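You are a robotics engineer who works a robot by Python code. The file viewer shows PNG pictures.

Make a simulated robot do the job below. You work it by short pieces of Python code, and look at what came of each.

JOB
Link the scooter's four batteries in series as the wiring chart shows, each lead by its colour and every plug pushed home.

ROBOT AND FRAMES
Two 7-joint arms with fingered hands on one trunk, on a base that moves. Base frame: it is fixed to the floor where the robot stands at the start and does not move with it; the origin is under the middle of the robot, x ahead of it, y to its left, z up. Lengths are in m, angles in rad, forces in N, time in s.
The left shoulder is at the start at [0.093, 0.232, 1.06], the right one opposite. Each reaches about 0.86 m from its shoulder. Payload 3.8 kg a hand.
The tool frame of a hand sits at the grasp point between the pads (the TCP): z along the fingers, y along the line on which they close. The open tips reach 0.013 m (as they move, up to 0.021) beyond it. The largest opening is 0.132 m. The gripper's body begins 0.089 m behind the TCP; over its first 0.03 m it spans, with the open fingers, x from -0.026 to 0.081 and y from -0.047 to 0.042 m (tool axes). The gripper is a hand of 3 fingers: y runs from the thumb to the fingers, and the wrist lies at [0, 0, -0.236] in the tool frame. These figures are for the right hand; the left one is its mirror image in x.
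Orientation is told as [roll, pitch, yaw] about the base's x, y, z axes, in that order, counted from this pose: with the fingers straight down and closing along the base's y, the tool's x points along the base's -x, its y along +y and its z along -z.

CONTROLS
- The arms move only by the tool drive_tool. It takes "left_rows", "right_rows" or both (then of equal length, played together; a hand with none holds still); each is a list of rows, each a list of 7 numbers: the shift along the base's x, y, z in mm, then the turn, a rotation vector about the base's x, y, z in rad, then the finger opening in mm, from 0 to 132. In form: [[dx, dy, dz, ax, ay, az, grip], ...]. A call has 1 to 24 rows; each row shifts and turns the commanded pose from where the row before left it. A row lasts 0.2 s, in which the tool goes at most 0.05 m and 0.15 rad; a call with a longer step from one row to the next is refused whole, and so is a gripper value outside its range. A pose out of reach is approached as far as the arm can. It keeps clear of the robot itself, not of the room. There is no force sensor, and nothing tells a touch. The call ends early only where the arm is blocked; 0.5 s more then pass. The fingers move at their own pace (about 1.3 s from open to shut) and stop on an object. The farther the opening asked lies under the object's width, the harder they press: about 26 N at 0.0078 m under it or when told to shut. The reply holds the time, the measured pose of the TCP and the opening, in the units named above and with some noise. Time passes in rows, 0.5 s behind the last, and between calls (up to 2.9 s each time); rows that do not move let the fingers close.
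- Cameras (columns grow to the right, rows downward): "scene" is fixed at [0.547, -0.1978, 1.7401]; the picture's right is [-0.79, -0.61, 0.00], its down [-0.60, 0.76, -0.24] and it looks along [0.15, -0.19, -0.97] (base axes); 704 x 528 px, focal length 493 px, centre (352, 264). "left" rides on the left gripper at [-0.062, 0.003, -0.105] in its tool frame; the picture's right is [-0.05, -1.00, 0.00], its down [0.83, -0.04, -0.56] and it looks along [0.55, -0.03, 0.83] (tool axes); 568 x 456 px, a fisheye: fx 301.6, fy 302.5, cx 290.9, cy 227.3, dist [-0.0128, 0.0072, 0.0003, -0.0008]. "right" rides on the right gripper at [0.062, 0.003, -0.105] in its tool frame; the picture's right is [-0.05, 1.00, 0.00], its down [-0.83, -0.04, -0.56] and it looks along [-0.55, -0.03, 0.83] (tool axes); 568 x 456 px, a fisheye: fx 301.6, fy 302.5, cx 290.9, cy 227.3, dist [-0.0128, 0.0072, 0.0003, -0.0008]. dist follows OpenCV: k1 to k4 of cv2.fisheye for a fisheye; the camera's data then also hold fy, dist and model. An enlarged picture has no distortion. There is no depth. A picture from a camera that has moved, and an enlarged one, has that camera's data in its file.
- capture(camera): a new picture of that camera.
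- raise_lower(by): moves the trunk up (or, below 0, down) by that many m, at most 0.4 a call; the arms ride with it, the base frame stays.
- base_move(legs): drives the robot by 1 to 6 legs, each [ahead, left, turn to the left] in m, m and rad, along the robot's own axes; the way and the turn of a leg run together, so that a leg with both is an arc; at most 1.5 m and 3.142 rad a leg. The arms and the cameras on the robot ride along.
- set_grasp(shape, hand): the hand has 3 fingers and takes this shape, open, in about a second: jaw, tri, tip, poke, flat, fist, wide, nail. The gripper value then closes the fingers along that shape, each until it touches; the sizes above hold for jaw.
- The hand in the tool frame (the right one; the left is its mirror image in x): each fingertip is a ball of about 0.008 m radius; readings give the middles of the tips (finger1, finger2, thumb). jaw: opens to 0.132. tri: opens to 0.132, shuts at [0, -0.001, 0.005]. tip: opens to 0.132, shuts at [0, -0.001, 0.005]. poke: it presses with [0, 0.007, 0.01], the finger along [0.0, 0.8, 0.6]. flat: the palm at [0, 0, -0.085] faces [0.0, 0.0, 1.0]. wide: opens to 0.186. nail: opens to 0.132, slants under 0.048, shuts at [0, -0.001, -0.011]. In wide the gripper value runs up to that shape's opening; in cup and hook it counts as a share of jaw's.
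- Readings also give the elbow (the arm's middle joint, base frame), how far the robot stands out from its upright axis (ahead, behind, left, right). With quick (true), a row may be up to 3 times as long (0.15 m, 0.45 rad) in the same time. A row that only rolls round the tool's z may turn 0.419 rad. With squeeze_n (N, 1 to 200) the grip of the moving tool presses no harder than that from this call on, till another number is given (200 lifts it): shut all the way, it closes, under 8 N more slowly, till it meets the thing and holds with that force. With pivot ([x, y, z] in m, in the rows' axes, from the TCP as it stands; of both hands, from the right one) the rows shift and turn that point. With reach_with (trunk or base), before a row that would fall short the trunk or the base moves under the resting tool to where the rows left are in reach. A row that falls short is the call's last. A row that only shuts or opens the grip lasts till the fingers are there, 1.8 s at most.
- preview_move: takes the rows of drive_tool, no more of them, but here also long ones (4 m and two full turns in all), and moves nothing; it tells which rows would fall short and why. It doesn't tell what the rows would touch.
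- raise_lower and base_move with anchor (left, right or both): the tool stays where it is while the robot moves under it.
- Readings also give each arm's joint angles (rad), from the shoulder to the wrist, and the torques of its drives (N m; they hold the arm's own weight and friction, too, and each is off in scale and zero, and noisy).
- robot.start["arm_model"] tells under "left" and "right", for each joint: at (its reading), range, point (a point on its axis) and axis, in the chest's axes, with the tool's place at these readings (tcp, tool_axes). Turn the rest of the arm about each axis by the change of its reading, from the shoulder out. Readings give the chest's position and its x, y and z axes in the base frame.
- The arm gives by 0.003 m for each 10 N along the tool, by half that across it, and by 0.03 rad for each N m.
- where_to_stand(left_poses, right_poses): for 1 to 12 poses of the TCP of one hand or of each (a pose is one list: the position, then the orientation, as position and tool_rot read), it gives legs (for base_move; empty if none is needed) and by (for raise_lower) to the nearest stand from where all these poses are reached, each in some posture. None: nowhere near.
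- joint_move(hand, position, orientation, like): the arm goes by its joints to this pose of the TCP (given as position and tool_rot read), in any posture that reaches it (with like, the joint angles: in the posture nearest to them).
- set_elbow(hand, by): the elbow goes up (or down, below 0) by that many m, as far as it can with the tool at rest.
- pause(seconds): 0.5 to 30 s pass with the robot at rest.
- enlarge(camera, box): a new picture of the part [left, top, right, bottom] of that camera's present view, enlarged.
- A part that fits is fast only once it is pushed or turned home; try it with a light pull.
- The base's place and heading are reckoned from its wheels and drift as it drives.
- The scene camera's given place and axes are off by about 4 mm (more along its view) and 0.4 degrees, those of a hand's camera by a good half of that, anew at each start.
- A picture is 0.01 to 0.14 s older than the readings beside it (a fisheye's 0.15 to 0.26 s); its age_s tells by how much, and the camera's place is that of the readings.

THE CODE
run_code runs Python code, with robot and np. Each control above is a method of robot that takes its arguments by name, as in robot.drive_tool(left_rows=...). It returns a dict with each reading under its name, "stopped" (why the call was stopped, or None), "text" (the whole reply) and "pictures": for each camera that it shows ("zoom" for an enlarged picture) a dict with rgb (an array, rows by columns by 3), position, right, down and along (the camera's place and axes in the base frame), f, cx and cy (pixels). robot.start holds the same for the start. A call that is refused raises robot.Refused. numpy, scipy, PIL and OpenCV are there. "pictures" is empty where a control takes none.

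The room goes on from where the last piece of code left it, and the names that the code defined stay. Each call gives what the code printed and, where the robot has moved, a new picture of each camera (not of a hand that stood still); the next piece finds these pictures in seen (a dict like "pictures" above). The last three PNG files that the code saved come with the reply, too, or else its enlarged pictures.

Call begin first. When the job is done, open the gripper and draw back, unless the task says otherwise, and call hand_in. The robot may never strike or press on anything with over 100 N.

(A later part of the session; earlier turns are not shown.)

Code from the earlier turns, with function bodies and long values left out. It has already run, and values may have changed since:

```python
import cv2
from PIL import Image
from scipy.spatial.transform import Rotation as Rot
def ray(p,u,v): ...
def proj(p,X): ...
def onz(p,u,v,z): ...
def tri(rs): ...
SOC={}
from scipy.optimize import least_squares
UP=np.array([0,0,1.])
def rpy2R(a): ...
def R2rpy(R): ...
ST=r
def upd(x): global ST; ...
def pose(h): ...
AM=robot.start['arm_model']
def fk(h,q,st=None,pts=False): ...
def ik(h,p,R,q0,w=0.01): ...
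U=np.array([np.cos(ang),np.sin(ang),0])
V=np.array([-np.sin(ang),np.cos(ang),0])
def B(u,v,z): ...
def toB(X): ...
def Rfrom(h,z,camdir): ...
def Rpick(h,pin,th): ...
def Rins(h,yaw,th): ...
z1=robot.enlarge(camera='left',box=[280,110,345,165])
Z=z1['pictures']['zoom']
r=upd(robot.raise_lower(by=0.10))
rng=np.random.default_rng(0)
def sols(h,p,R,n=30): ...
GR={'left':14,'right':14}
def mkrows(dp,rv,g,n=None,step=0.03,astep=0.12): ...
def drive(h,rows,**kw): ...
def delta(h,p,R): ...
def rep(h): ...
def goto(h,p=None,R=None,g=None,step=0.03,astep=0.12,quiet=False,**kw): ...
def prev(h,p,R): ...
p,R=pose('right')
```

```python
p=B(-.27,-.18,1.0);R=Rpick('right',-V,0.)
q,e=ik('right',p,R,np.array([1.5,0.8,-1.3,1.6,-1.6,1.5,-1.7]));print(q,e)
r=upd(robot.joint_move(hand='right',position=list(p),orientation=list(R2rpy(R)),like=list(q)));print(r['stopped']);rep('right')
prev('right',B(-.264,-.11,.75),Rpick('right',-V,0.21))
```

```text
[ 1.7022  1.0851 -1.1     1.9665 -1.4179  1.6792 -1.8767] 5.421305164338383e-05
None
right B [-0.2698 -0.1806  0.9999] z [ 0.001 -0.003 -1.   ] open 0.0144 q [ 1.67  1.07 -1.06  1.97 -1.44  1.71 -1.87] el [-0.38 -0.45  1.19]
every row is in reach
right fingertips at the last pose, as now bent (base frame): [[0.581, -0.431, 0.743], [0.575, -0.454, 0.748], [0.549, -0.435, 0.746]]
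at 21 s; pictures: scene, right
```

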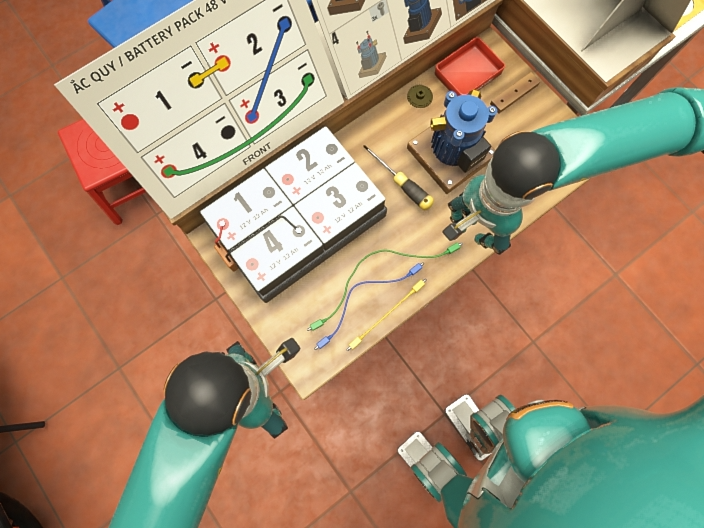

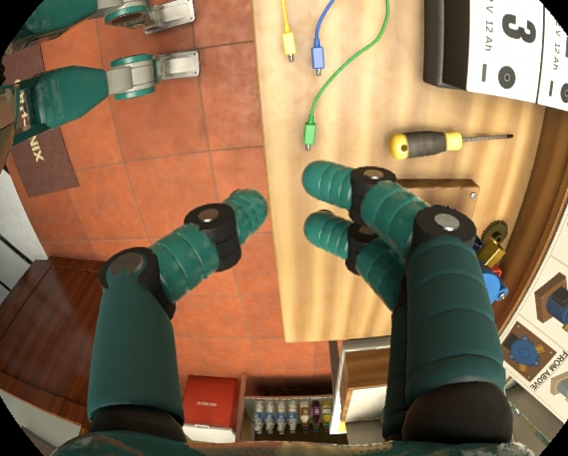

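```python
def cap(cam):
    r=robot.capture(camera=cam);return r['pictures'][cam]
def zoomat(cam,uv,half):
    W,H=(704,528) if cam=='scene' else (568,456)
    l=int(np.clip(round(uv[0]-half),0,W-2*half));t=int(np.clip(round(uv[1]-half),0,H-2*half))
    return robot.enlarge(camera=cam,box=[l,t,l+2*half,t+2*half])['pictures']['zoom']
def projN(p,X):
    d=X-p['position'];c=np.stack([d@p['right'],d@p['down'],d@p['along']],-1)
    if p.get('model')=='fisheye':
        r=np.hypot(c[...,0],c[...,1])+1e-12;th=np.arctan2(r,c[...,2]);k=p['dist']
        td=th*(1+k[0]*th**2+k[1]*th**4+k[2]*th**6+k[3]*th**8)
        return np.stack([p['cx']+p['f']*td*c[...,0]/r,p['cy']+p['fy']*td*c[...,1]/r],-1)
    return np.stack([p['cx']+p['f']*c[...,0]/c[...,2],p['cy']+p.get('fy',p['f'])*c[...,1]/c[...,2]],-1)
def rect(p,X,half=.025,res=.0002):
    n=int(round(half/res));g=np.arange(-n,n+1)*res
    P=X+(-g[:,None,None])*U+(-g[None,:,None])*V
    uv=projN(p,P).astype(np.float32)
    return cv2.remap(np.ascontiguousarray(p['rgb']).astype(np.uint8),uv[...,0]-.5,uv[...,1]-.5,cv2.INTER_LINEAR),P
from scipy import ndimage as ndi
def disc(p,X):
    im,P=rect(p,X,.026);g=im[...,1].astype(float);w=np.percentile(g,85);dk=np.percentile(g,8)
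    m=ndi.binary_fill_holes(ndi.binary_opening(ndi.binary_closing(g<(w+dk)/2+0.08*(w-dk),iterations=2),iterations=2))
    lab,n=ndi.label(m);best=None
    for i in range(1,n+1):
        yy,xx=np.nonzero(lab==i)
        if len(yy)<6000 or len(yy)>16000: continue
        rr=np.hypot(yy-yy.mean(),xx-xx.mean()).max();r0=np.sqrt(len(yy)/np.pi)
        if rr<r0*1.07: best=(P[yy,xx].mean(0),r0*.0002)
    return best,im
OBS={'left':[],'right':[]}
def observe(h):
    robot.pause(seconds=.5);r=upd(robot.pause(seconds=.5));f=cap(h);out=[]
    for k,X in SOC.items():
        uv=proj(f,X);dist=np.linalg.norm(X-f['position'])
        if not(25<uv[0]<543 and 25<uv[1]<430): continue
        z=zoomat(h,uv,int(max(40,302*.032/dist)))
        b,im=disc(z,X)
        if b: OBS[h].append((k,{a:v for a,v in z.items() if a!='rgb'},proj(z,b[0])));out.append((k,((toB(b[0])-toB(X))[:2]*1000).round(1),round(b[1]*1000,1)))
    print(out)
goto('right',B(-.06,-.02,.99),Rpick('right',-V,0.),g=110);observe('right')
goto('right',B(-.06,.05,.95),Rpick('right',-V,0.25));observe('right')
goto('right',B(-.07,-.06,.99),Rpick('right',-U,-0.3));observe('right')
goto('right',B(-.05,-.06,.94),Rins('right',.3,.8));observe('right')
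goto('right',B(-.07,-.06,.93),Rins('right',.7,.35));observe('right')
Image.fromarray(cap('right')['rgb']).save('v.png')
```

```text
right B [-0.0719 -0.0296  0.9903] z [-0.003  0.007 -1.   ] open 0.1099 q [ 2.01  0.11 -1.19  0.16 -1.61  1.67 -2.67] el [-0.35 -0.14  1.2 ]
  err mm [14.   6.3 -0.3] rad [-0.008 -0.001 -0.   ]
[('1-', array([-2.6,  0.2]), np.float64(12.3)), ('2+', array([-2.6,  0.5]), np.float64(12.2)), ('3+', array([-4.,  0.]), np.float64(12.3)), ('3-', array([-4.4, -0.4]), np.float64(12.3))]
right B [-0.0729 -0.0304  0.9899] z [-0.003  0.005 -1.   ] open 0.1099 q [ 2.01  0.1  -1.19  0.16 -1.61  1.67 -2.67] el [-0.35 -0.13  1.2 ]
  err mm [ 32.8  74.5 -39.9] rad [-0.247  0.062  0.002]
[('1-', array([-1.9, -0.8]), np.float64(12.3)), ('2+', array([-1.8, -0.7]), np.float64(12.3)), ('3+', array([-3.5, -1.4]), np.float64(12.3)), ('3-', array([-3.7, -2.2]), np.float64(12.3))]
right B [-0.0688 -0.0592  0.9893] z [ 0.288 -0.003 -0.958] open 0.1099 q [ 1.87  0.56 -1.25  1.16 -1.76  1.48 -0.58] el [-0.33 -0.29  1.19]
  err mm [-1.3 -0.5  0.7] rad [ 0.002 -0.009 -0.004]
[('1-', array([-0.7,  1.4]), np.float64(12.3)), ('2+', array([-0.4,  1.3]), np.float64(12.2)), ('2-', array([-1.4,  1.3]), np.float64(12.3)), ('3+', array([-1.8,  1.1]), np.float64(12.3)), ('3-', array([-2.1,  0.9]), np.float64(12.3)), ('4+', array([-0.7,  1.2]), np.float64(12.2))]
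right B [-0.0507 -0.0587  0.9391] z [ 0.668  0.204 -0.716] open 0.1099 q [ 1.66  0.77 -1.34  1.63 -2.31  1.03 -0.43] el [-0.34 -0.37  1.14]
  err mm [ 0.3 -1.5  0.9] rad [-0.002  0.002  0.006]
[('1-', array([-0.9,  0.9]), np.float64(12.4)), ('2+', array([-1. ,  0.1]), np.float64(12.3)), ('2-', array([-1.9, -0.9]), np.float64(12.4)), ('3+', array([-3.2, -0. ]), np.float64(12.4)), ('3-', array([-3.5, -1.3]), np.float64(12.4)), ('4+', array([-2.3,  1.4]), np.float64(12.3))]
right B [-0.0697 -0.0606  0.9312] z [ 0.72   0.605 -0.34 ] open 0.1099 q [ 1.22  0.91 -1.13  1.76 -2.87  0.44 -0.52] el [-0.4  -0.45  1.05]
  err mm [-0.1  0.6 -1.2] rad [0.    0.004 0.001]
[('1-', array([-2.6, -0.4]), np.float64(12.3)), ('2+', array([-3.1, -0.9]), np.float64(12.2)), ('3+', array([-3.3, -0.8]), np.float64(12.2)), ('3-', array([-3.7, -0.8]), np.float64(12.2)), ('4+', array([-3.2, -1.9]), np.float64(12.1))]
at 36 s; pictures: scene, right, v.png
```

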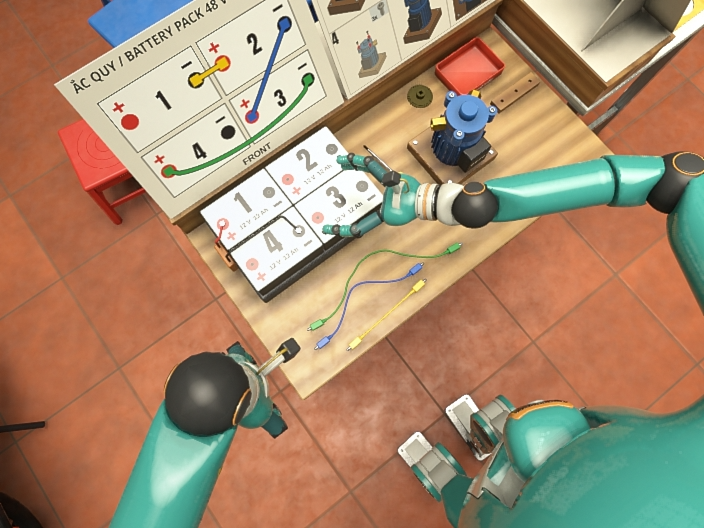

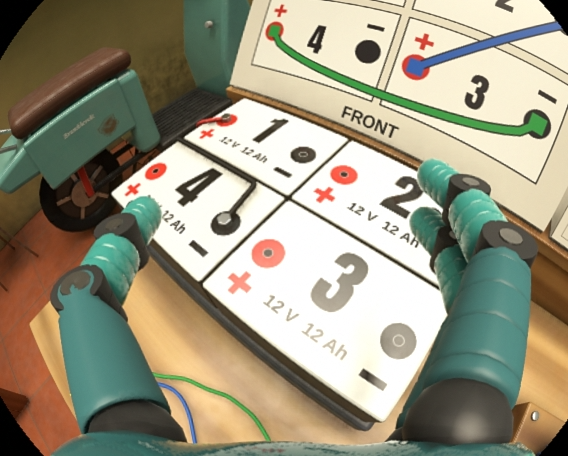

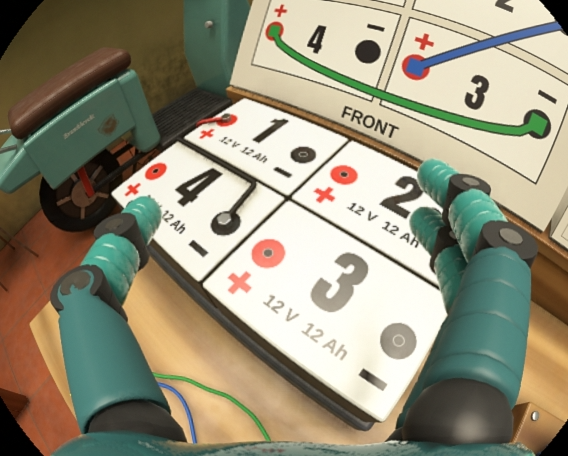

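```python
A=[];Cc=[]
for i in range(6):
    r=upd(robot.pause(seconds=.5));f=cap('right')
    print(r['right_position'],r['right_tool_rot'],r['right_joint angles'],f['position'],f['along'],r['robot x, y, heading'])
goto('right',B(-.2,-.15,1.0),Rins('right',.5,.3))
p,R=pose('right')
q,e=ik('right',p,R,np.array([1.0,0.7,-.7,1.6,.4,-.6,1.8]));print(q,e)
r=upd(robot.joint_move(hand='right',position=list(p),orientation=list(R2rpy(R)),like=list(q)));print(r['stopped']);rep('right')
```

```text
[0.7651, -0.4398, 0.9312] [0.004, 1.224, -2.695] [1.223, 0.911, -1.126, 1.765, -2.869, 0.442, -0.52] [ 0.699  -0.4757  1.0244] [ 0.5242  0.2784 -0.8047] [0.166, -0.247, -0.266]
[0.7651, -0.4398, 0.9312] [0.004, 1.224, -2.695] [1.223, 0.913, -1.126, 1.765, -2.869, 0.442, -0.52] [ 0.699  -0.4758  1.0244] [ 0.5242  0.2784 -0.8048] [0.166, -0.247, -0.266]
[0.7651, -0.4399, 0.9312] [0.004, 1.224, -2.695] [1.223, 0.913, -1.126, 1.765, -2.869, 0.442, -0.52] [ 0.699  -0.4758  1.0244] [ 0.5242  0.2783 -0.8048] [0.166, -0.247, -0.266]
[0.7651, -0.4399, 0.9312] [0.004, 1.224, -2.695] [1.223, 0.913, -1.126, 1.765, -2.869, 0.442, -0.52] [ 0.699  -0.4758  1.0244] [ 0.5242  0.2783 -0.8048] [0.166, -0.247, -0.266]
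[0.7651, -0.4399, 0.9312] [0.004, 1.224, -2.695] [1.223, 0.913, -1.126, 1.765, -2.869, 0.442, -0.52] [ 0.699  -0.4758  1.0244] [ 0.5242  0.2783 -0.8048] [0.166, -0.247, -0.266]
[0.7651, -0.4398, 0.9312] [0.004, 1.224, -2.695] [1.223, 0.913, -1.126, 1.765, -2.869, 0.442, -0.52] [ 0.699  -0.4758  1.0244] [ 0.5242  0.2784 -0.8048] [0.166, -0.247, -0.266]
right B [-0.2008 -0.1491  1.0007] z [ 0.834  0.46  -0.305] open 0.1099 q [ 0.65  0.99 -0.49  2.43 -2.85  0.94 -0.73] el [-0.53 -0.51  0.98]
  err mm [ 0.6 -1.1 -0.7] rad [ 0.004 -0.009 -0.004]
[ 0.5593  0.8089 -0.3393  2.4239  0.3742 -1.022   2.1683] 0.0001383716351217795
None
right B [-0.2    -0.1491  1.0017] z [ 0.833  0.462 -0.304] open 0.1099 q [ 0.73  1.1  -0.6   2.44  0.24 -0.92  2.57] el [-0.51 -0.52  1.02]
at 45 s; pictures: scene, right
```

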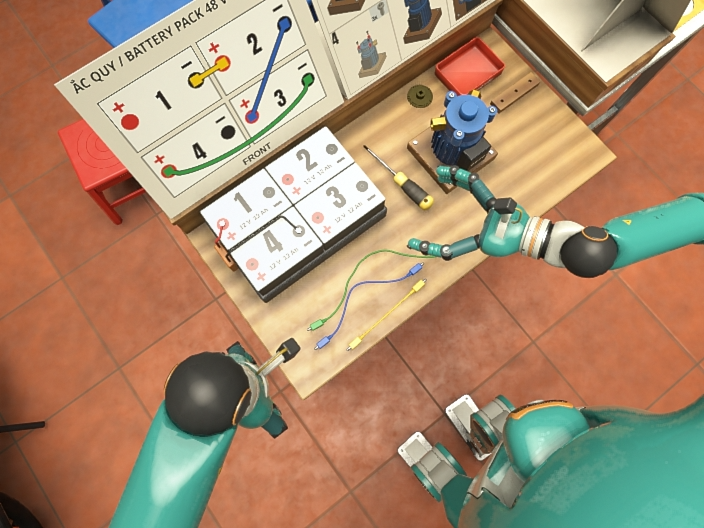

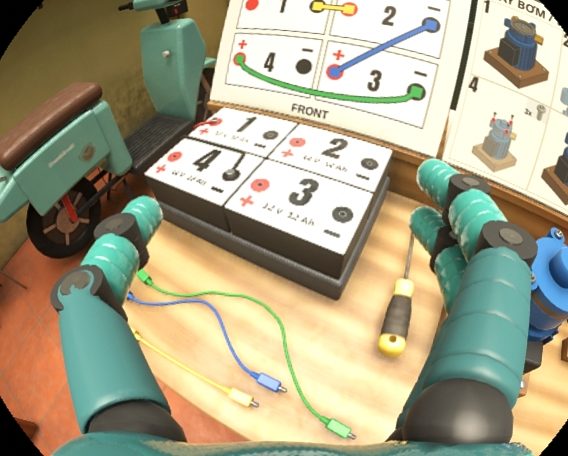

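```python
goto('right',B(-.06,-.08,.92),Rins('right',.2,.3));observe('right')
goto('right',B(-.02,-.08,.91),Rins('right',.9,.5));observe('right')
goto('right',B(-.10,-.02,.93),Rpick('right',-V,0.1));observe('right')
goto('right',B(-.24,-.2,.98),Rpick('right',-V,0.))
p=B(-.24,.22,1.0);R=Rpick('left',V,0.)
goto('left',p,R)
q,e=ik('left',p,R,np.array([1.5,1.0,-1.1,1.9,1.5,-1.6,1.3]));print(q,e)
r=upd(robot.joint_move(hand='left',position=list(p),orientation=list(R2rpy(R)),like=list(q)));print(r['stopped']);rep('left')
```

```text
right B [-0.0599 -0.0793  0.9171] z [ 0.936  0.189 -0.297] open 0.1099 q [ 0.91  0.51 -0.74  1.8  -0.19 -1.03  2.59] el [-0.44 -0.37  0.93]
  err mm [-0.2 -0.7  2.9] rad [-0.    -0.002  0.001]
[('1-', array([-3. ,  1.9]), np.float64(12.4)), ('2+', array([-3.5,  1.2]), np.float64(12.3)), ('2-', array([-4.1,  0.9]), np.float64(12.3)), ('3+', array([-4.5,  1.3]), np.float64(12.4)), ('3-', array([-4.7,  0.4]), np.float64(12.3)), ('4+', array([-4.5,  1.2]), np.float64(12.2))]
right B [-0.0208 -0.0807  0.9127] z [ 0.552  0.685 -0.476] open 0.1099 q [ 1.51  0.91 -1.43  1.38  1.95 -0.2   1.11] el [-0.37 -0.43  1.12]
  err mm [ 1.   0.5 -2.7] rad [-0.006  0.001  0.01 ]
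[('1-', array([-3.7, -0.7]), np.float64(12.4)), ('2+', array([-3.7, -1.7]), np.float64(12.3)), ('3+', array([-5.5, -1.5]), np.float64(12.4)), ('4+', array([-4.9, -1.4]), np.float64(12.2))]
right B [-0.0995 -0.02    0.9297] z [-0.001 -0.103 -0.995] open 0.1099 q [ 2.01  0.23 -1.71  0.63  1.94 -1.49  0.75] el [-0.33 -0.18  1.2 ]
  err mm [-0.5  0.1  0.3] rad [ 0.002 -0.003 -0.006]
[('1-', array([ 1.1, -0.2]), np.float64(12.3)), ('2+', array([0.8, 0. ]), np.float64(12.3)), ('3+', array([-0.5, -0.9]), np.float64(12.4)), ('3-', array([-0.8, -1.7]), np.float64(12.3))]
right B [-0.2415 -0.1996  0.981 ] z [-0.003 -0.004 -1.   ] open 0.1099 q [ 2.1   1.13 -1.74  1.87  1.9  -1.3   1.07] el [-0.4  -0.44  1.29]
  err mm [ 1.3 -0.8 -1. ] rad [ 0.003 -0.004 -0.001]
left B [-0.2393  0.2191  0.9996] z [-0.     0.002 -1.   ] open 0.0137 q [ 1.66  1.32 -1.15  1.89 -1.4   1.62 -2.16] el [-0.43  0.45  1.21]
  err mm [-0.4  1.1  0.4] rad [-0.002  0.001 -0.006]
[ 1.5304  1.2783 -0.9783  1.8848  1.6931 -1.7131  0.9792] 6.142370524748338e-05
None
left B [-0.2389  0.219   1.0001] z [-0.002 -0.002 -1.   ] open 0.0137 q [ 1.52  1.28 -0.96  1.89  1.69 -1.73  0.99] el [-0.43  0.45  1.19]
at 65 s; pictures: scene, right, left, 116_zoom.png, 117_zoom.png, 118_zoom.png
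```

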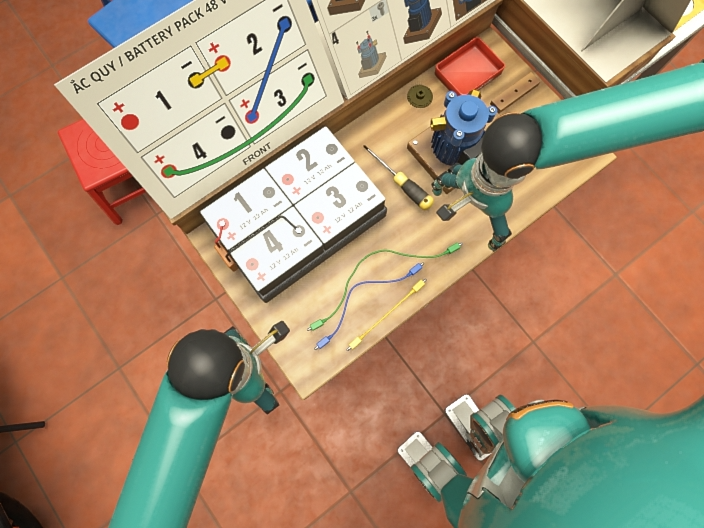

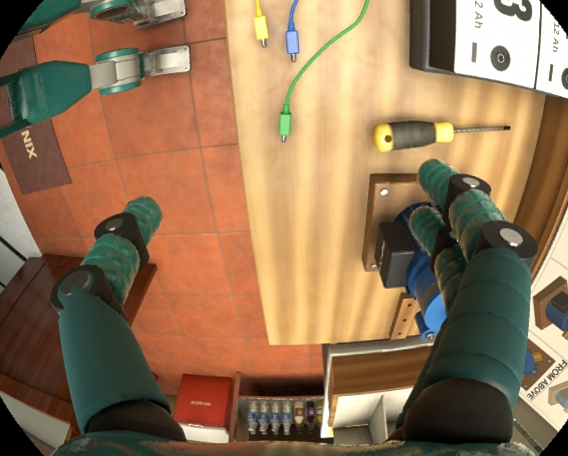

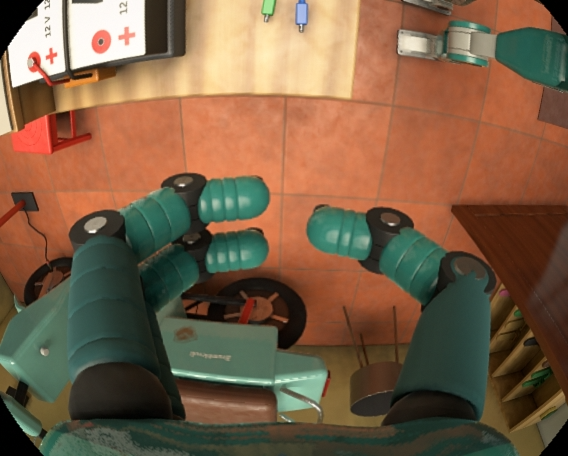

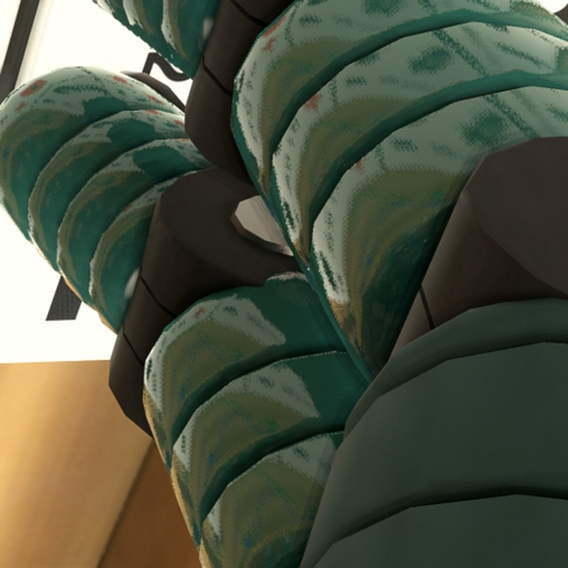

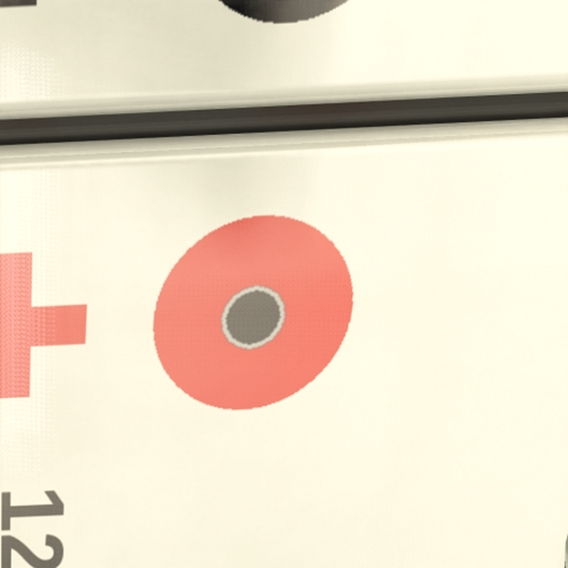

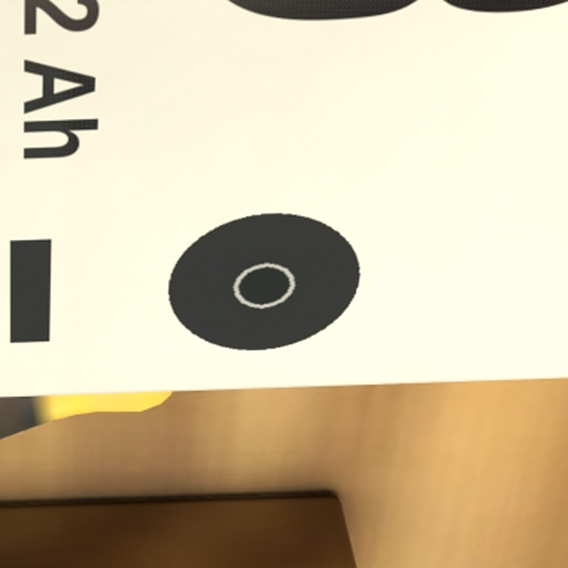

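```python
goto('right',B(-.27,-.3,1.0))
upd(robot.set_grasp(shape='tip',hand='left'))
goto('left',B(-.12,-.03,.97),Rpick('left',V,0.),g=110);observe('left')
goto('left',B(-.09,.0,.99),Rpick('left',-U,-0.3));observe('left')
goto('left',B(-.05,.04,.94),Rins('left',-.3,.8));observe('left')
goto('left',B(-.06,.03,.92),Rins('left',-.2,.35));observe('left')
goto('left',B(-.04,.07,.92),Rins('left',-.8,.4));observe('left')
goto('left',B(-.02,.07,.93),Rins('left',-1.2,.9));observe('left')
goto('left',B(-.24,.2,.98),Rpick('left',V,0.))
CAL={'left':np.zeros(6),'right':np.zeros(6),'scene':np.zeros(6)}
def fix(p,c):
    q=dict(p);A=np.c_[p['right'],p['down'],p['along']];A2=A@Rot.from_rotvec(c[3:]).as_matrix()
    q['position']=p['position']+A@c[:3];q['right'],q['down'],q['along']=A2.T;return q
keys=list(SOC)
def res(x):
    X={k:np.r_[x[12+2*i:14+2*i],x[24]] for i,k in enumerate(keys)};out=[]
    for j,h in enumerate(('left','right')):
        for k,p,uv in OBS[h]:
            o,d=ray(fix(p,x[6*j:6*j+6]),*uv);out+=list(np.cross(X[k]-o,d)*1000/.6)
    return np.r_[out,x[0:3]/.0025,x[3:6]/.004,x[6:9]/.0025,x[9:12]/.004]
s=least_squares(res,np.r_[np.zeros(12),np.concatenate([SOC[k][:2] for k in keys]),.84],x_scale=.001)
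print(s.x[:12],s.x[24],np.std(s.fun[:-12])*.6,np.sqrt(np.diag(np.linalg.inv(s.jac.T@s.jac))))
CAL['left']=s.x[:6];CAL['right']=s.x[6:12]
for i,k in enumerate(keys): SOC[k]=np.r_[s.x[12+2*i:14+2*i],s.x[24]];print(k,toB(SOC[k]))
Image.fromarray(cap('scene')['rgb']).save('v.png')
```

```text
right B [-0.2694 -0.2978  1.    ] z [-0.003 -0.003 -1.   ] open 0.1099 q [ 2.09  1.44 -1.73  1.99  1.88 -1.38  0.9 ] el [-0.47 -0.51  1.29]
  err mm [-1.2 -2.   0. ] rad [0. 0. 0.]
left B [-0.1221 -0.03    0.9699] z [ 0.002  0.005 -1.   ] open 0.1098 q [ 1.81  0.42 -1.13  0.97  1.48 -1.7   0.93] el [-0.32  0.19  1.17]
  err mm [ 2.  -0.6  0.1] rad [-0.004  0.003  0.005]
[('2+', array([-1. , -1.1]), np.float64(12.1)), ('3+', array([-0.6, -1. ]), np.float64(12.1)), ('4+', array([ 0. , -3.4]), np.float64(12.0))]
left B [-0.0878  0.0019  0.9906] z [ 0.299 -0.003 -0.954] open 0.1098 q [ 1.74  0.58 -1.07  1.31  1.23 -1.6   2.63] el [-0.32  0.24  1.16]
  err mm [-2.6 -1.3 -0.6] rad [ 0.005  0.003 -0.001]
[('2+', array([-1.5,  1.1]), np.float64(12.1)), ('2-', array([-2.9,  2.7]), np.float64(12.0)), ('3+', array([-1.4,  0.9]), np.float64(12.1)), ('3-', array([-2. ,  2.3]), np.float64(12.1)), ('4+', array([ 0.1, -0.2]), np.float64(12.1))]
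left B [-0.0495  0.0402  0.94  ] z [ 0.661 -0.206 -0.722] open 0.1098 q [ 1.48  0.84 -1.13  1.68  0.8  -1.1   2.56] el [-0.36  0.35  1.11]
  err mm [-0.5 -0.   0. ] rad [-0.005 -0.005  0.003]
[('1-', array([-1.5, -0.3]), np.float64(12.2)), ('2+', array([-1.6,  0.8]), np.float64(12.1)), ('2-', array([-2.6,  2.3]), np.float64(12.0)), ('3+', array([-1.5, -0.1]), np.float64(12.1)), ('3-', array([-1.8,  1.4]), np.float64(12.1)), ('4+', array([-0.7, -0.8]), np.float64(12.1))]
left B [-0.0605  0.0298  0.9205] z [ 0.922 -0.185 -0.341] open 0.1098 q [ 1.09  0.7  -0.98  1.84 -0.08 -1.1   2.85] el [-0.4   0.34  0.99]
  err mm [ 0.6  0.  -0.5] rad [-0.     0.003 -0.001]
[('1-', array([-2.9,  1.1]), np.float64(12.1)), ('2+', array([-3.6,  2.3]), np.float64(12.0)), ('2-', array([-4.2,  4.1]), np.float64(12.0)), ('3+', array([-2.5,  1. ]), np.float64(12.1))]
left B [-0.04    0.0695  0.9197] z [ 0.641 -0.661 -0.39 ] open 0.1098 q [ 1.4   1.08 -1.4   1.6   0.75 -0.07  2.3 ] el [-0.4   0.42  1.12]
  err mm [0.2 0.5 0.3] rad [ 0.001 -0.003 -0.   ]
[('1-', array([-1.6,  2.5]), np.float64(12.0)), ('2+', array([-1.8,  4.6]), np.float64(11.9)), ('2-', array([-2.5,  7.2]), np.float64(11.9)), ('3+', array([-0.4,  2.9]), np.float64(12.0)), ('3-', array([-0.5,  5.8]), np.float64(11.9)), ('4+', array([-0.2,  1. ]), np.float64(11.9))]
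left B [-0.0217  0.0708  0.9282] z [ 0.223 -0.582 -0.782] open 0.1098 q [ 1.53  0.8  -1.07  1.01  1.87 -1.07  0.77] el [-0.34  0.33  1.12]
  err mm [ 1.4 -1.2  1.8] rad [ 0.002 -0.001  0.004]
[('1-', array([-1.5,  0.1]), np.float64(12.2)), ('2+', array([-1.2,  1.3]), np.float64(12.1)), ('3+', array([-1.4,  0.5]), np.float64(12.1)), ('3-', array([-1.8,  1.9]), np.float64(12.1)), ('4+', array([-0.2, -0.4]), np.float64(12.0))]
left B [-0.2396  0.1997  0.9793] z [ 0.004 -0.002 -1.   ] open 0.1098 q [ 1.71  1.3  -1.25  1.92  1.74 -1.55  1.02] el [-0.42  0.44  1.22]
  err mm [-0.3  0.3  0.7] rad [ 0.003  0.003 -0.001]
[ 0.0004 -0.0003  0.0002  0.0007  0.0044 -0.0029  0.0002 -0.0008  0.004   0.0024  0.0052 -0.001 ] 0.8391526700573594 0.5418134146179259 [0.0006 0.0007 0.0005 0.0027 0.0021 0.0014 0.0006 0.0006 0.0004 0.0025 0.002  0.0013 0.0003 0.0003 0.0003 0.0002 0.0003 0.0004 0.0002 0.0002 0.0002
 0.0003 0.0003 0.0004 0.0003]
1- [0.0493 0.0236 0.8392]
2+ [ 0.0493 -0.0214  0.8392]
2- [ 0.0498 -0.1295  0.8392]
3+ [-0.0508 -0.0215  0.8392]
3- [-0.0506 -0.1293  0.8392]
4+ [-0.0507  0.1313  0.8392]
at 88 s; pictures: scene, right, left, v.png
```

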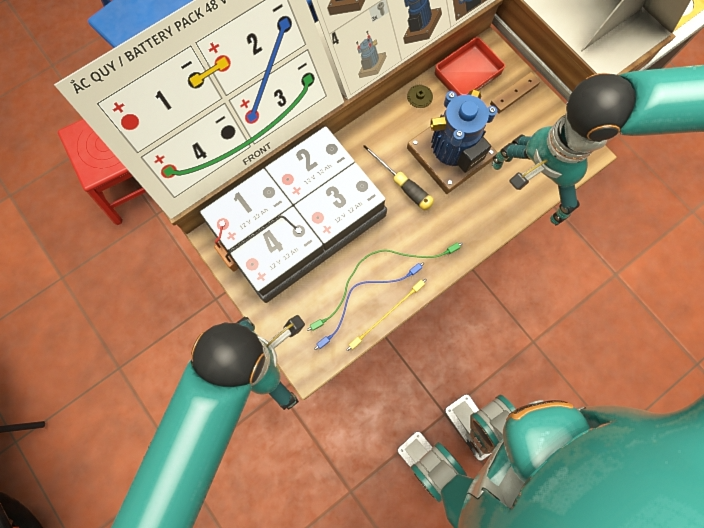

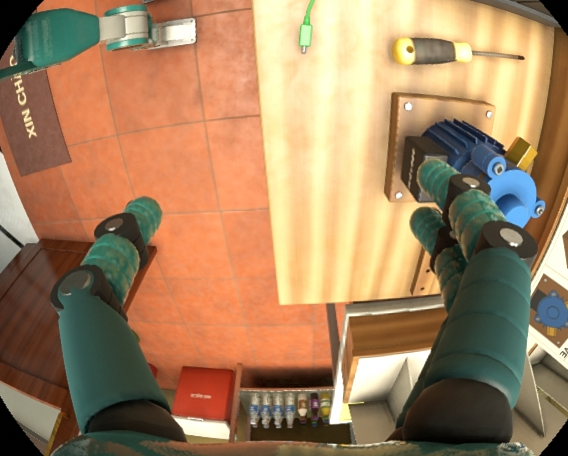

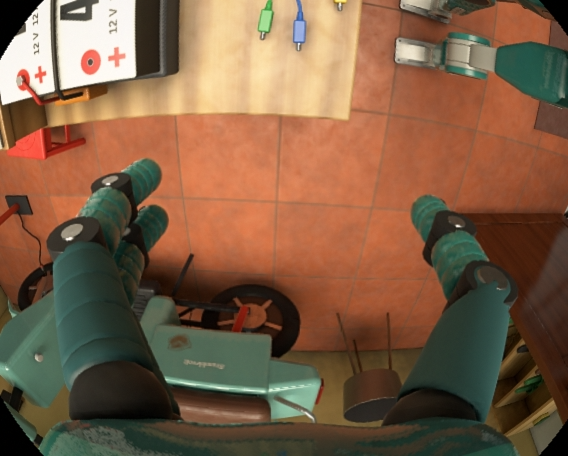

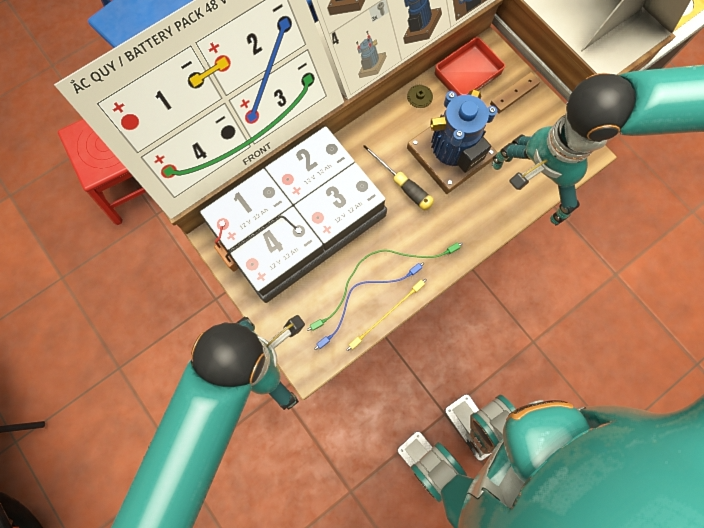

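```python
def capc(cam): return fix(cap(cam),CAL[cam])
def zX(cam,X,size=.03,name=None,f=None):
    f=f or capc(cam);uv=proj(f,X);dist=np.linalg.norm(X-f['position'])
    z=fix(zoomat(cam,uv,int(np.clip(f['f']*size/dist,30,220))),CAL[cam])
    if name: Image.fromarray(z['rgb']).save(name)
    return z
yR=B(-.268,-.110,.746)
goto('right',yR+UP*.12,Rpick('right',-V,0.2),g=34)
goto('right',yR+UP*.045,Rpick('right',-V,0.2))
goto('left',B(-.27,.15,.9),Rins('left',-1.1,.5))
goto('left',B(-.33,.03,.80),Rins('left',-1.0,.3))
upd(robot.pause(seconds=.5))
za=zX('right',yR,.03,'a.png');zb=zX('left',yR,.04,'b.png')
```

```text
right B [-0.265  -0.112   0.8661] z [ 0.003 -0.196 -0.981] open 0.034 q [ 2.03  0.7  -1.83  1.79  1.71 -1.26  1.43] el [-0.34 -0.32  1.24]
  err mm [-2.4  2.7 -0.1] rad [-0.002  0.005  0.002]
right B [-0.2678 -0.1084  0.7901] z [-0.003 -0.204 -0.979] open 0.0344 q [ 1.89  0.59 -1.9   1.7   1.6  -1.17  1.46] el [-0.33 -0.3   1.19]
  err mm [-0.6 -1.5  0.9] rad [ 0.004 -0.004  0.001]
left B [-0.2691  0.1494  0.8989] z [ 0.395 -0.784 -0.479] open 0.1098 q [ 0.7   1.56 -0.88  2.16  2.36 -0.23  0.39] el [-0.56  0.52  1.13]
  err mm [-0.7  0.8  1.1] rad [-0.001  0.004  0.005]
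left B [-0.3293  0.0291  0.8003] z [ 0.514 -0.804 -0.297] open 0.1098 q [ 0.6   1.11 -1.18  2.17  2.17  0.27  0.17] el [-0.55  0.48  0.99]
  err mm [-0.5  1.  -0.3] rad [-0.001 -0.003  0.001]
at 96 s; pictures: scene, right, left, a.png, b.png
```

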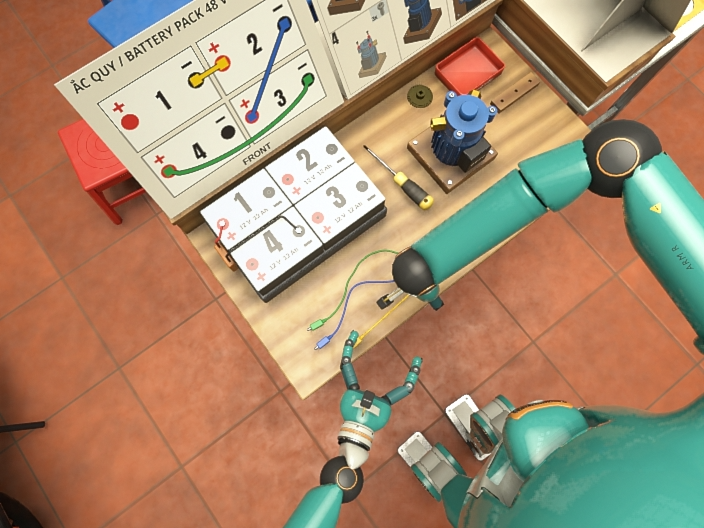

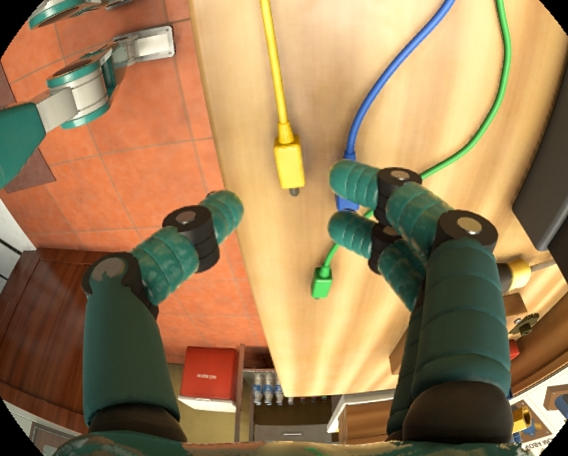

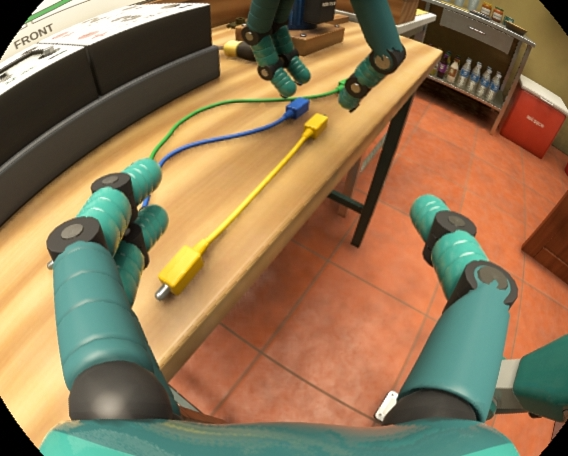

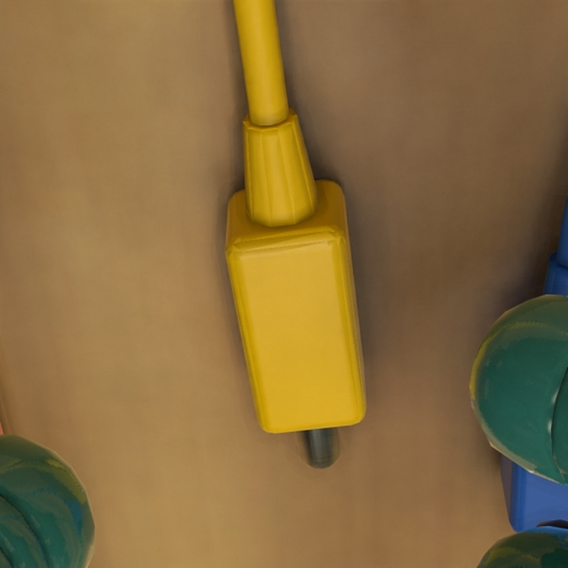

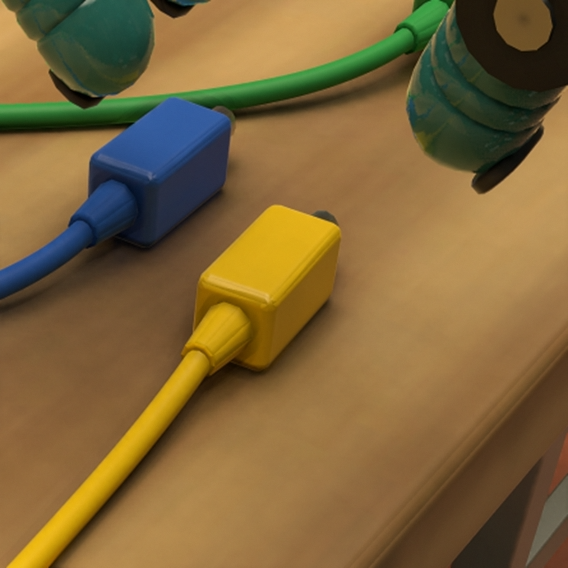

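```python
from scipy.spatial import ConvexHull
DIM=np.array([.026,.013,.013]);RR=.0012;PINL=.009;PINR=.0026
def cmask(rgb,col):
    hsv=cv2.cvtColor(cv2.GaussianBlur(np.ascontiguousarray(rgb).astype(np.uint8),(3,3),0),cv2.COLOR_RGB2HSV).astype(float);H=hsv[...,0]*2;S=hsv[...,1]/255;Vv=hsv[...,2]
    m={'y':(H>39)&(H<60)&(S>.68),'b':(H>205)&(H<245)&(S>.25),'g':(H>95)&(H<146)&(S>.35)}[col]
    fing=(H>150)&(H<195)&(S>.25)
    return ndi.binary_closing(m,iterations=1),fing
# plug frame: origin = centre of the body's front face, x toward the pin
def inner(dim):
    L,W,T=dim;return np.array([[x,y,z] for x in(-RR,-L+RR) for y in(-W/2+RR,W/2-RR) for z in(-T/2+RR,T/2-RR)])
def pinpts():
    t=np.linspace(0,2*np.pi,24,endpoint=False);P=[]
    for x,r in[(0,PINR),(PINL-.002,PINR),(PINL-.0008,PINR*.8),(PINL,PINR*.4)]: P+=[[x,r*np.cos(a),r*np.sin(a)] for a in t]
    return np.array(P)
def fitplug(views,col,o,R,dims=False,iters=(30,20,12,8,5,4),prior=None,verbose=True):
    M=[cmask(v['rgb'],col) for v in views];dim=DIM.copy()
    for rngpx in iters:
        data=[]
        for v,(m,fg) in zip(views,M):
            I=inner(dim);uv=projN(v,o+I@R.T);hv=ConvexHull(uv).vertices;cen=uv.mean(0)
            rp=RR*v['f']/((o-v['position'])@v['along'])
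            for a,b in zip(hv,np.roll(hv,-1)):
                e=uv[b]-uv[a];Ln=np.linalg.norm(e)
                if Ln<8: continue
                n=np.array([e[1],-e[0]])/Ln
                if n@(uv[a]-cen)<0:n=-n
                for t in np.linspace(.05,.95,max(3,int(Ln/6))):
                    p0=projN(v,o+R@(I[a]*(1-t)+I[b]*t))+n*rp;ss=np.arange(-rngpx-3,rngpx+3.1,.5)
                    pp=p0+ss[:,None]*n-.5
                    val=ndi.map_coordinates(m.astype(np.float32),[pp[:,1],pp[:,0]],order=1,cval=np.nan)
                    fv=ndi.map_coordinates(fg.astype(np.float32),[pp[:,1],pp[:,0]],order=1)
                    c=[i for i in range(6,len(ss)-7) if val[i]>=.5 and val[i+1]<.5 and val[i-5:i].mean()>.7 and val[i+2:i+7].mean()<.3]
                    if not c: continue
                    i=min(c,key=lambda i:abs(ss[i]))
                    if fv[i:i+14].max()>.5: continue
                    data.append((v,a,b,t,n,p0+n*(ss[i]+.25)))
        def res(x):
            d=dim+x[6:9] if dims else dim;I=inner(d);R2=R@Rot.from_rotvec(x[3:6]).as_matrix();o2=o+x[:3];out=[]
            for v,a,b,t,n,e in data:
                P=o2+R2@(I[a]*(1-t)+I[b]*t);out.append(n@(projN(v,P)-e)+RR*v['f']/((P-v['position'])@v['along']))
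            out+=list(x[:3]/.004)+list(x[3:6]/.15)
            if prior: out+=list(prior(o2,R2))
            return np.array(out)
        s=least_squares(res,np.zeros(9 if dims else 6),loss='cauchy',f_scale=max(1.5,rngpx/5),x_scale=[.001]*3+[.03]*3+([.001]*3 if dims else []))
        o=o+s.x[:3];R=R@Rot.from_rotvec(s.x[3:6]).as_matrix()
        if dims: dim=dim+s.x[6:9]
    if verbose: print('fit n',len(data),'med',np.median(abs(s.fun[:len(data)])).round(2),'front',toB(o),'axis',vB(R[:,0]),'y',vB(R[:,1]),dim if dims else '')
    return o,R
def vB(a): return np.array([a@U,a@V,a[2]]).round(3)
def draw(v,o=None,R=None,pts=(),balls=()):
    im=np.ascontiguousarray(v['rgb']).astype(np.uint8).copy();P=lambda X:tuple(int(round((c-.5)*16)) for c in projN(v,np.array(X)))
    if o is not None:
        L,W,T=DIM;Cn=np.array([[x,y,z] for x in(0,-L) for y in(-W/2,W/2) for z in(-T/2,T/2)])
        for i in range(8):
            for j in range(i):
                if (Cn[i]!=Cn[j]).sum()==1: cv2.line(im,P(o+R@Cn[i]),P(o+R@Cn[j]),(255,0,255),1,cv2.LINE_AA,4)
        uv=projN(v,o+pinpts()@R.T);cv2.polylines(im,[((uv[ConvexHull(uv).vertices]-.5)*16).astype(np.int32)],True,(0,255,255),1,cv2.LINE_AA,4)
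    for X in pts: cv2.circle(im,P(X),40,(255,0,0),-1,cv2.LINE_AA,4)
    for X in balls: cv2.circle(im,P(X),int(16*.008*v['f']/((X-v['position'])@v['along'])),(255,255,255),1,cv2.LINE_AA,4)
    return im
def show(name,*ims):
    H=max(i.shape[0] for i in ims);Image.fromarray(np.hstack([np.pad(i,((0,H-i.shape[0]),(0,0),(0,0))) for i in ims])).save(name)
def Rflat(a):
    a=a/np.linalg.norm(a);y=np.cross(UP,a);y/=np.linalg.norm(y);return np.c_[a,y,np.cross(a,y)]
def tipsW(h):
    p,R=pose(h);return p+np.array(ST[h+'_fingertips'])@R.T
r1,_=tri([ray(za,268,120),ray(zb,197,357)]);print(toB(r1),_)
a_=onz(za,322,462,r1[2])-r1;Rp=Rflat(a_);o=r1+Rp[:,0]*.036
o,Rp=fitplug([za,zb],'y',o,Rp,dims=True)
show('a.png',draw(za,o,Rp,balls=tipsW('right')),draw(zb,o,Rp,balls=tipsW('right')))
```

```text
[-0.2684 -0.0873  0.749 ] [0.0001, 0.0001]
fit n 120 med 0.6 front [-0.2654 -0.1215  0.75  ] axis [ 0.088 -0.994  0.071] y [0.996 0.09  0.023] [0.0232 0.012  0.0114]
at 96 s; pictures: a.png
```

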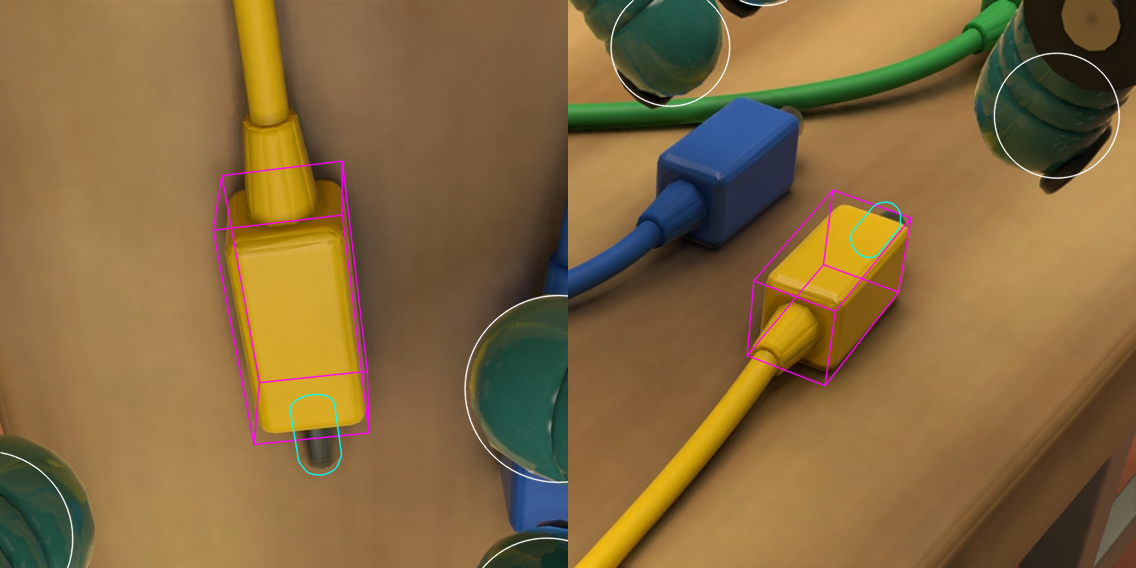

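```python
RR=.0015
flat=lambda o,R:[R[2,0]/.002,R[2,1]/.002]
o,Rp=fitplug([za,zb,fix(Z,CAL['left'])],'y',o,Rflat(Rp[:,0]*[1,1,0]),dims=True,prior=flat)
yL=B(-.281,.063,.748)
zl=zX('left',yL,.03)
o2,R2=fitplug([zl],'y',yL+V*.012,Rflat(V-.1*U),dims=True,iters=(60,40,20,12,8,5,4),prior=lambda o_,R:flat(o_,R)+[(o_[2]-o[2])/.00005])
DIM=np.array([.025,.012,.012])
show('a.png',draw(za,o,Rp),draw(zb,o,Rp),draw(zl,o2,R2))
```

```text
fit n 154 med 0.6 front [-0.2654 -0.1221  0.7484] axis [ 0.085 -0.996  0.   ] y [0.996 0.085 0.001] [0.024  0.0122 0.0125]
fit n 75 med 0.25 front [-0.281   0.0716  0.7484] axis [-0.084  0.996 -0.   ] y [-0.996 -0.084 -0.   ] [0.0232 0.0118 0.0135]
at 96 s; pictures: a.png
```

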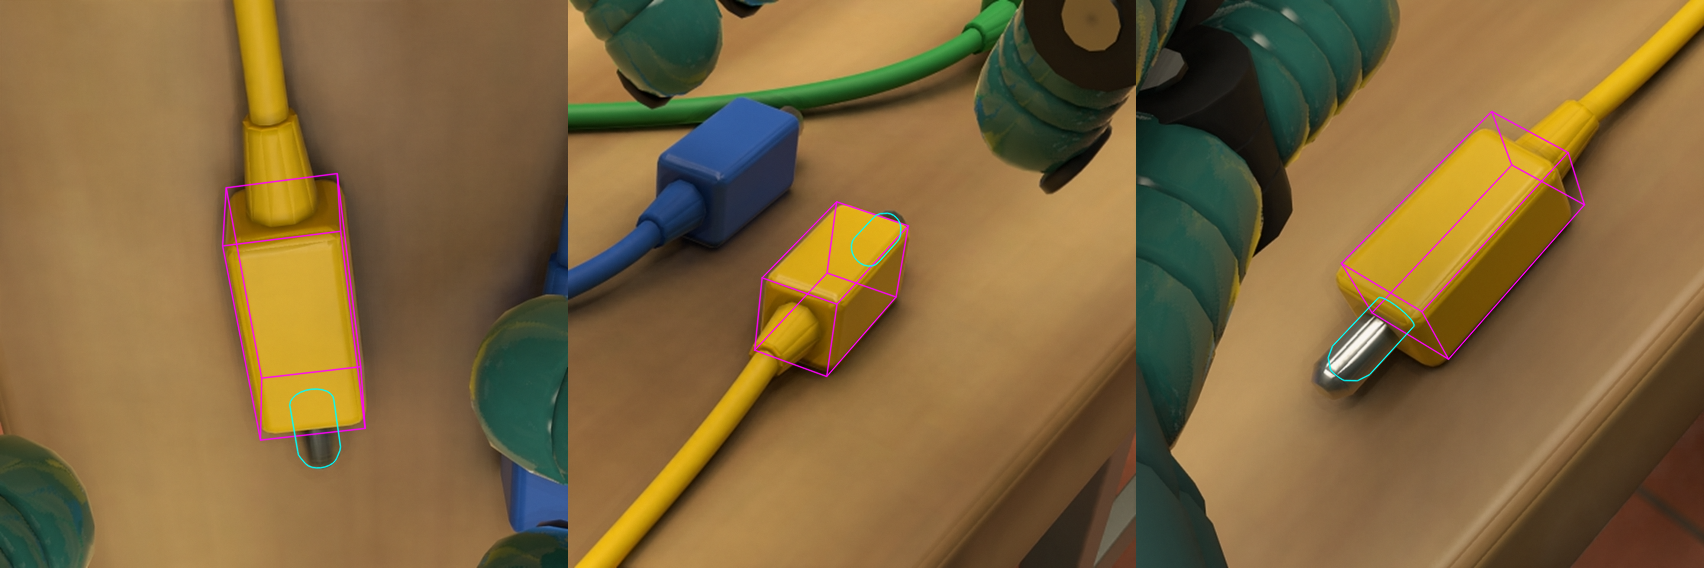

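```python
goto('right',B(-.268,-.11,.84),Rpick('right',-V,0.),g=14)
goto('left',B(-.29,.06,.80),Rins('left',-1.45,.0))
upd(robot.pause(seconds=.5))
X=pose('right')[0];z_t=zX('left',X,.045);i1=draw(z_t,balls=tipsW('right'));print(ST['right_fingertips'])
upd(robot.set_grasp(shape='nail',hand='right'))
for g in(30,24,20,14):
    drive('right',[[0,0,0,0,0,0,g]]);print(g,ST['right_opening'],ST['right_fingertips'])
z_n=zX('left',X,.045);i2=draw(z_n,balls=tipsW('right'))
show('a.png',i1,i2)
```

```text
right B [-0.2698 -0.1108  0.8416] z [ 0.003  0.002 -1.   ] open 0.0159 q [ 1.92  0.82 -1.8   1.88  1.63 -1.08  1.4 ] el [-0.34 -0.37  1.22]
  err mm [ 2.   0.3 -1.6] rad [-0.001  0.003 -0.006]
left B [-0.2907  0.0612  0.8009] z [ 0.121 -0.993  0.004] open 0.1098 q [ 0.37  0.64 -0.38  1.5   2.31 -1.08 -0.23] el [-0.59  0.39  0.88]
  err mm [ 0.4 -1.4 -0.9] rad [ 0.004 -0.004 -0.   ]
[[0.0117, 0.0153, 0.0048], [-0.0116, 0.0155, 0.0052], [0.0001, -0.016, 0.0034]]
30 0.0312 [[0.0114, 0.0228, -0.01], [-0.0115, 0.0226, -0.0098], [-0.0002, -0.0267, -0.0102]]
24 0.0243 [[0.0117, 0.019, -0.0111], [-0.0119, 0.0189, -0.0114], [0.0002, -0.0207, -0.0118]]
20 0.0209 [[0.0124, 0.0173, -0.0116], [-0.0117, 0.0174, -0.0105], [0.0, -0.0175, -0.0136]]
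14 0.0143 [[0.0119, 0.0136, -0.0113], [-0.0116, 0.0135, -0.0113], [0.0003, -0.0144, -0.0129]]
at 105 s; pictures: scene, right, left, a.png
```

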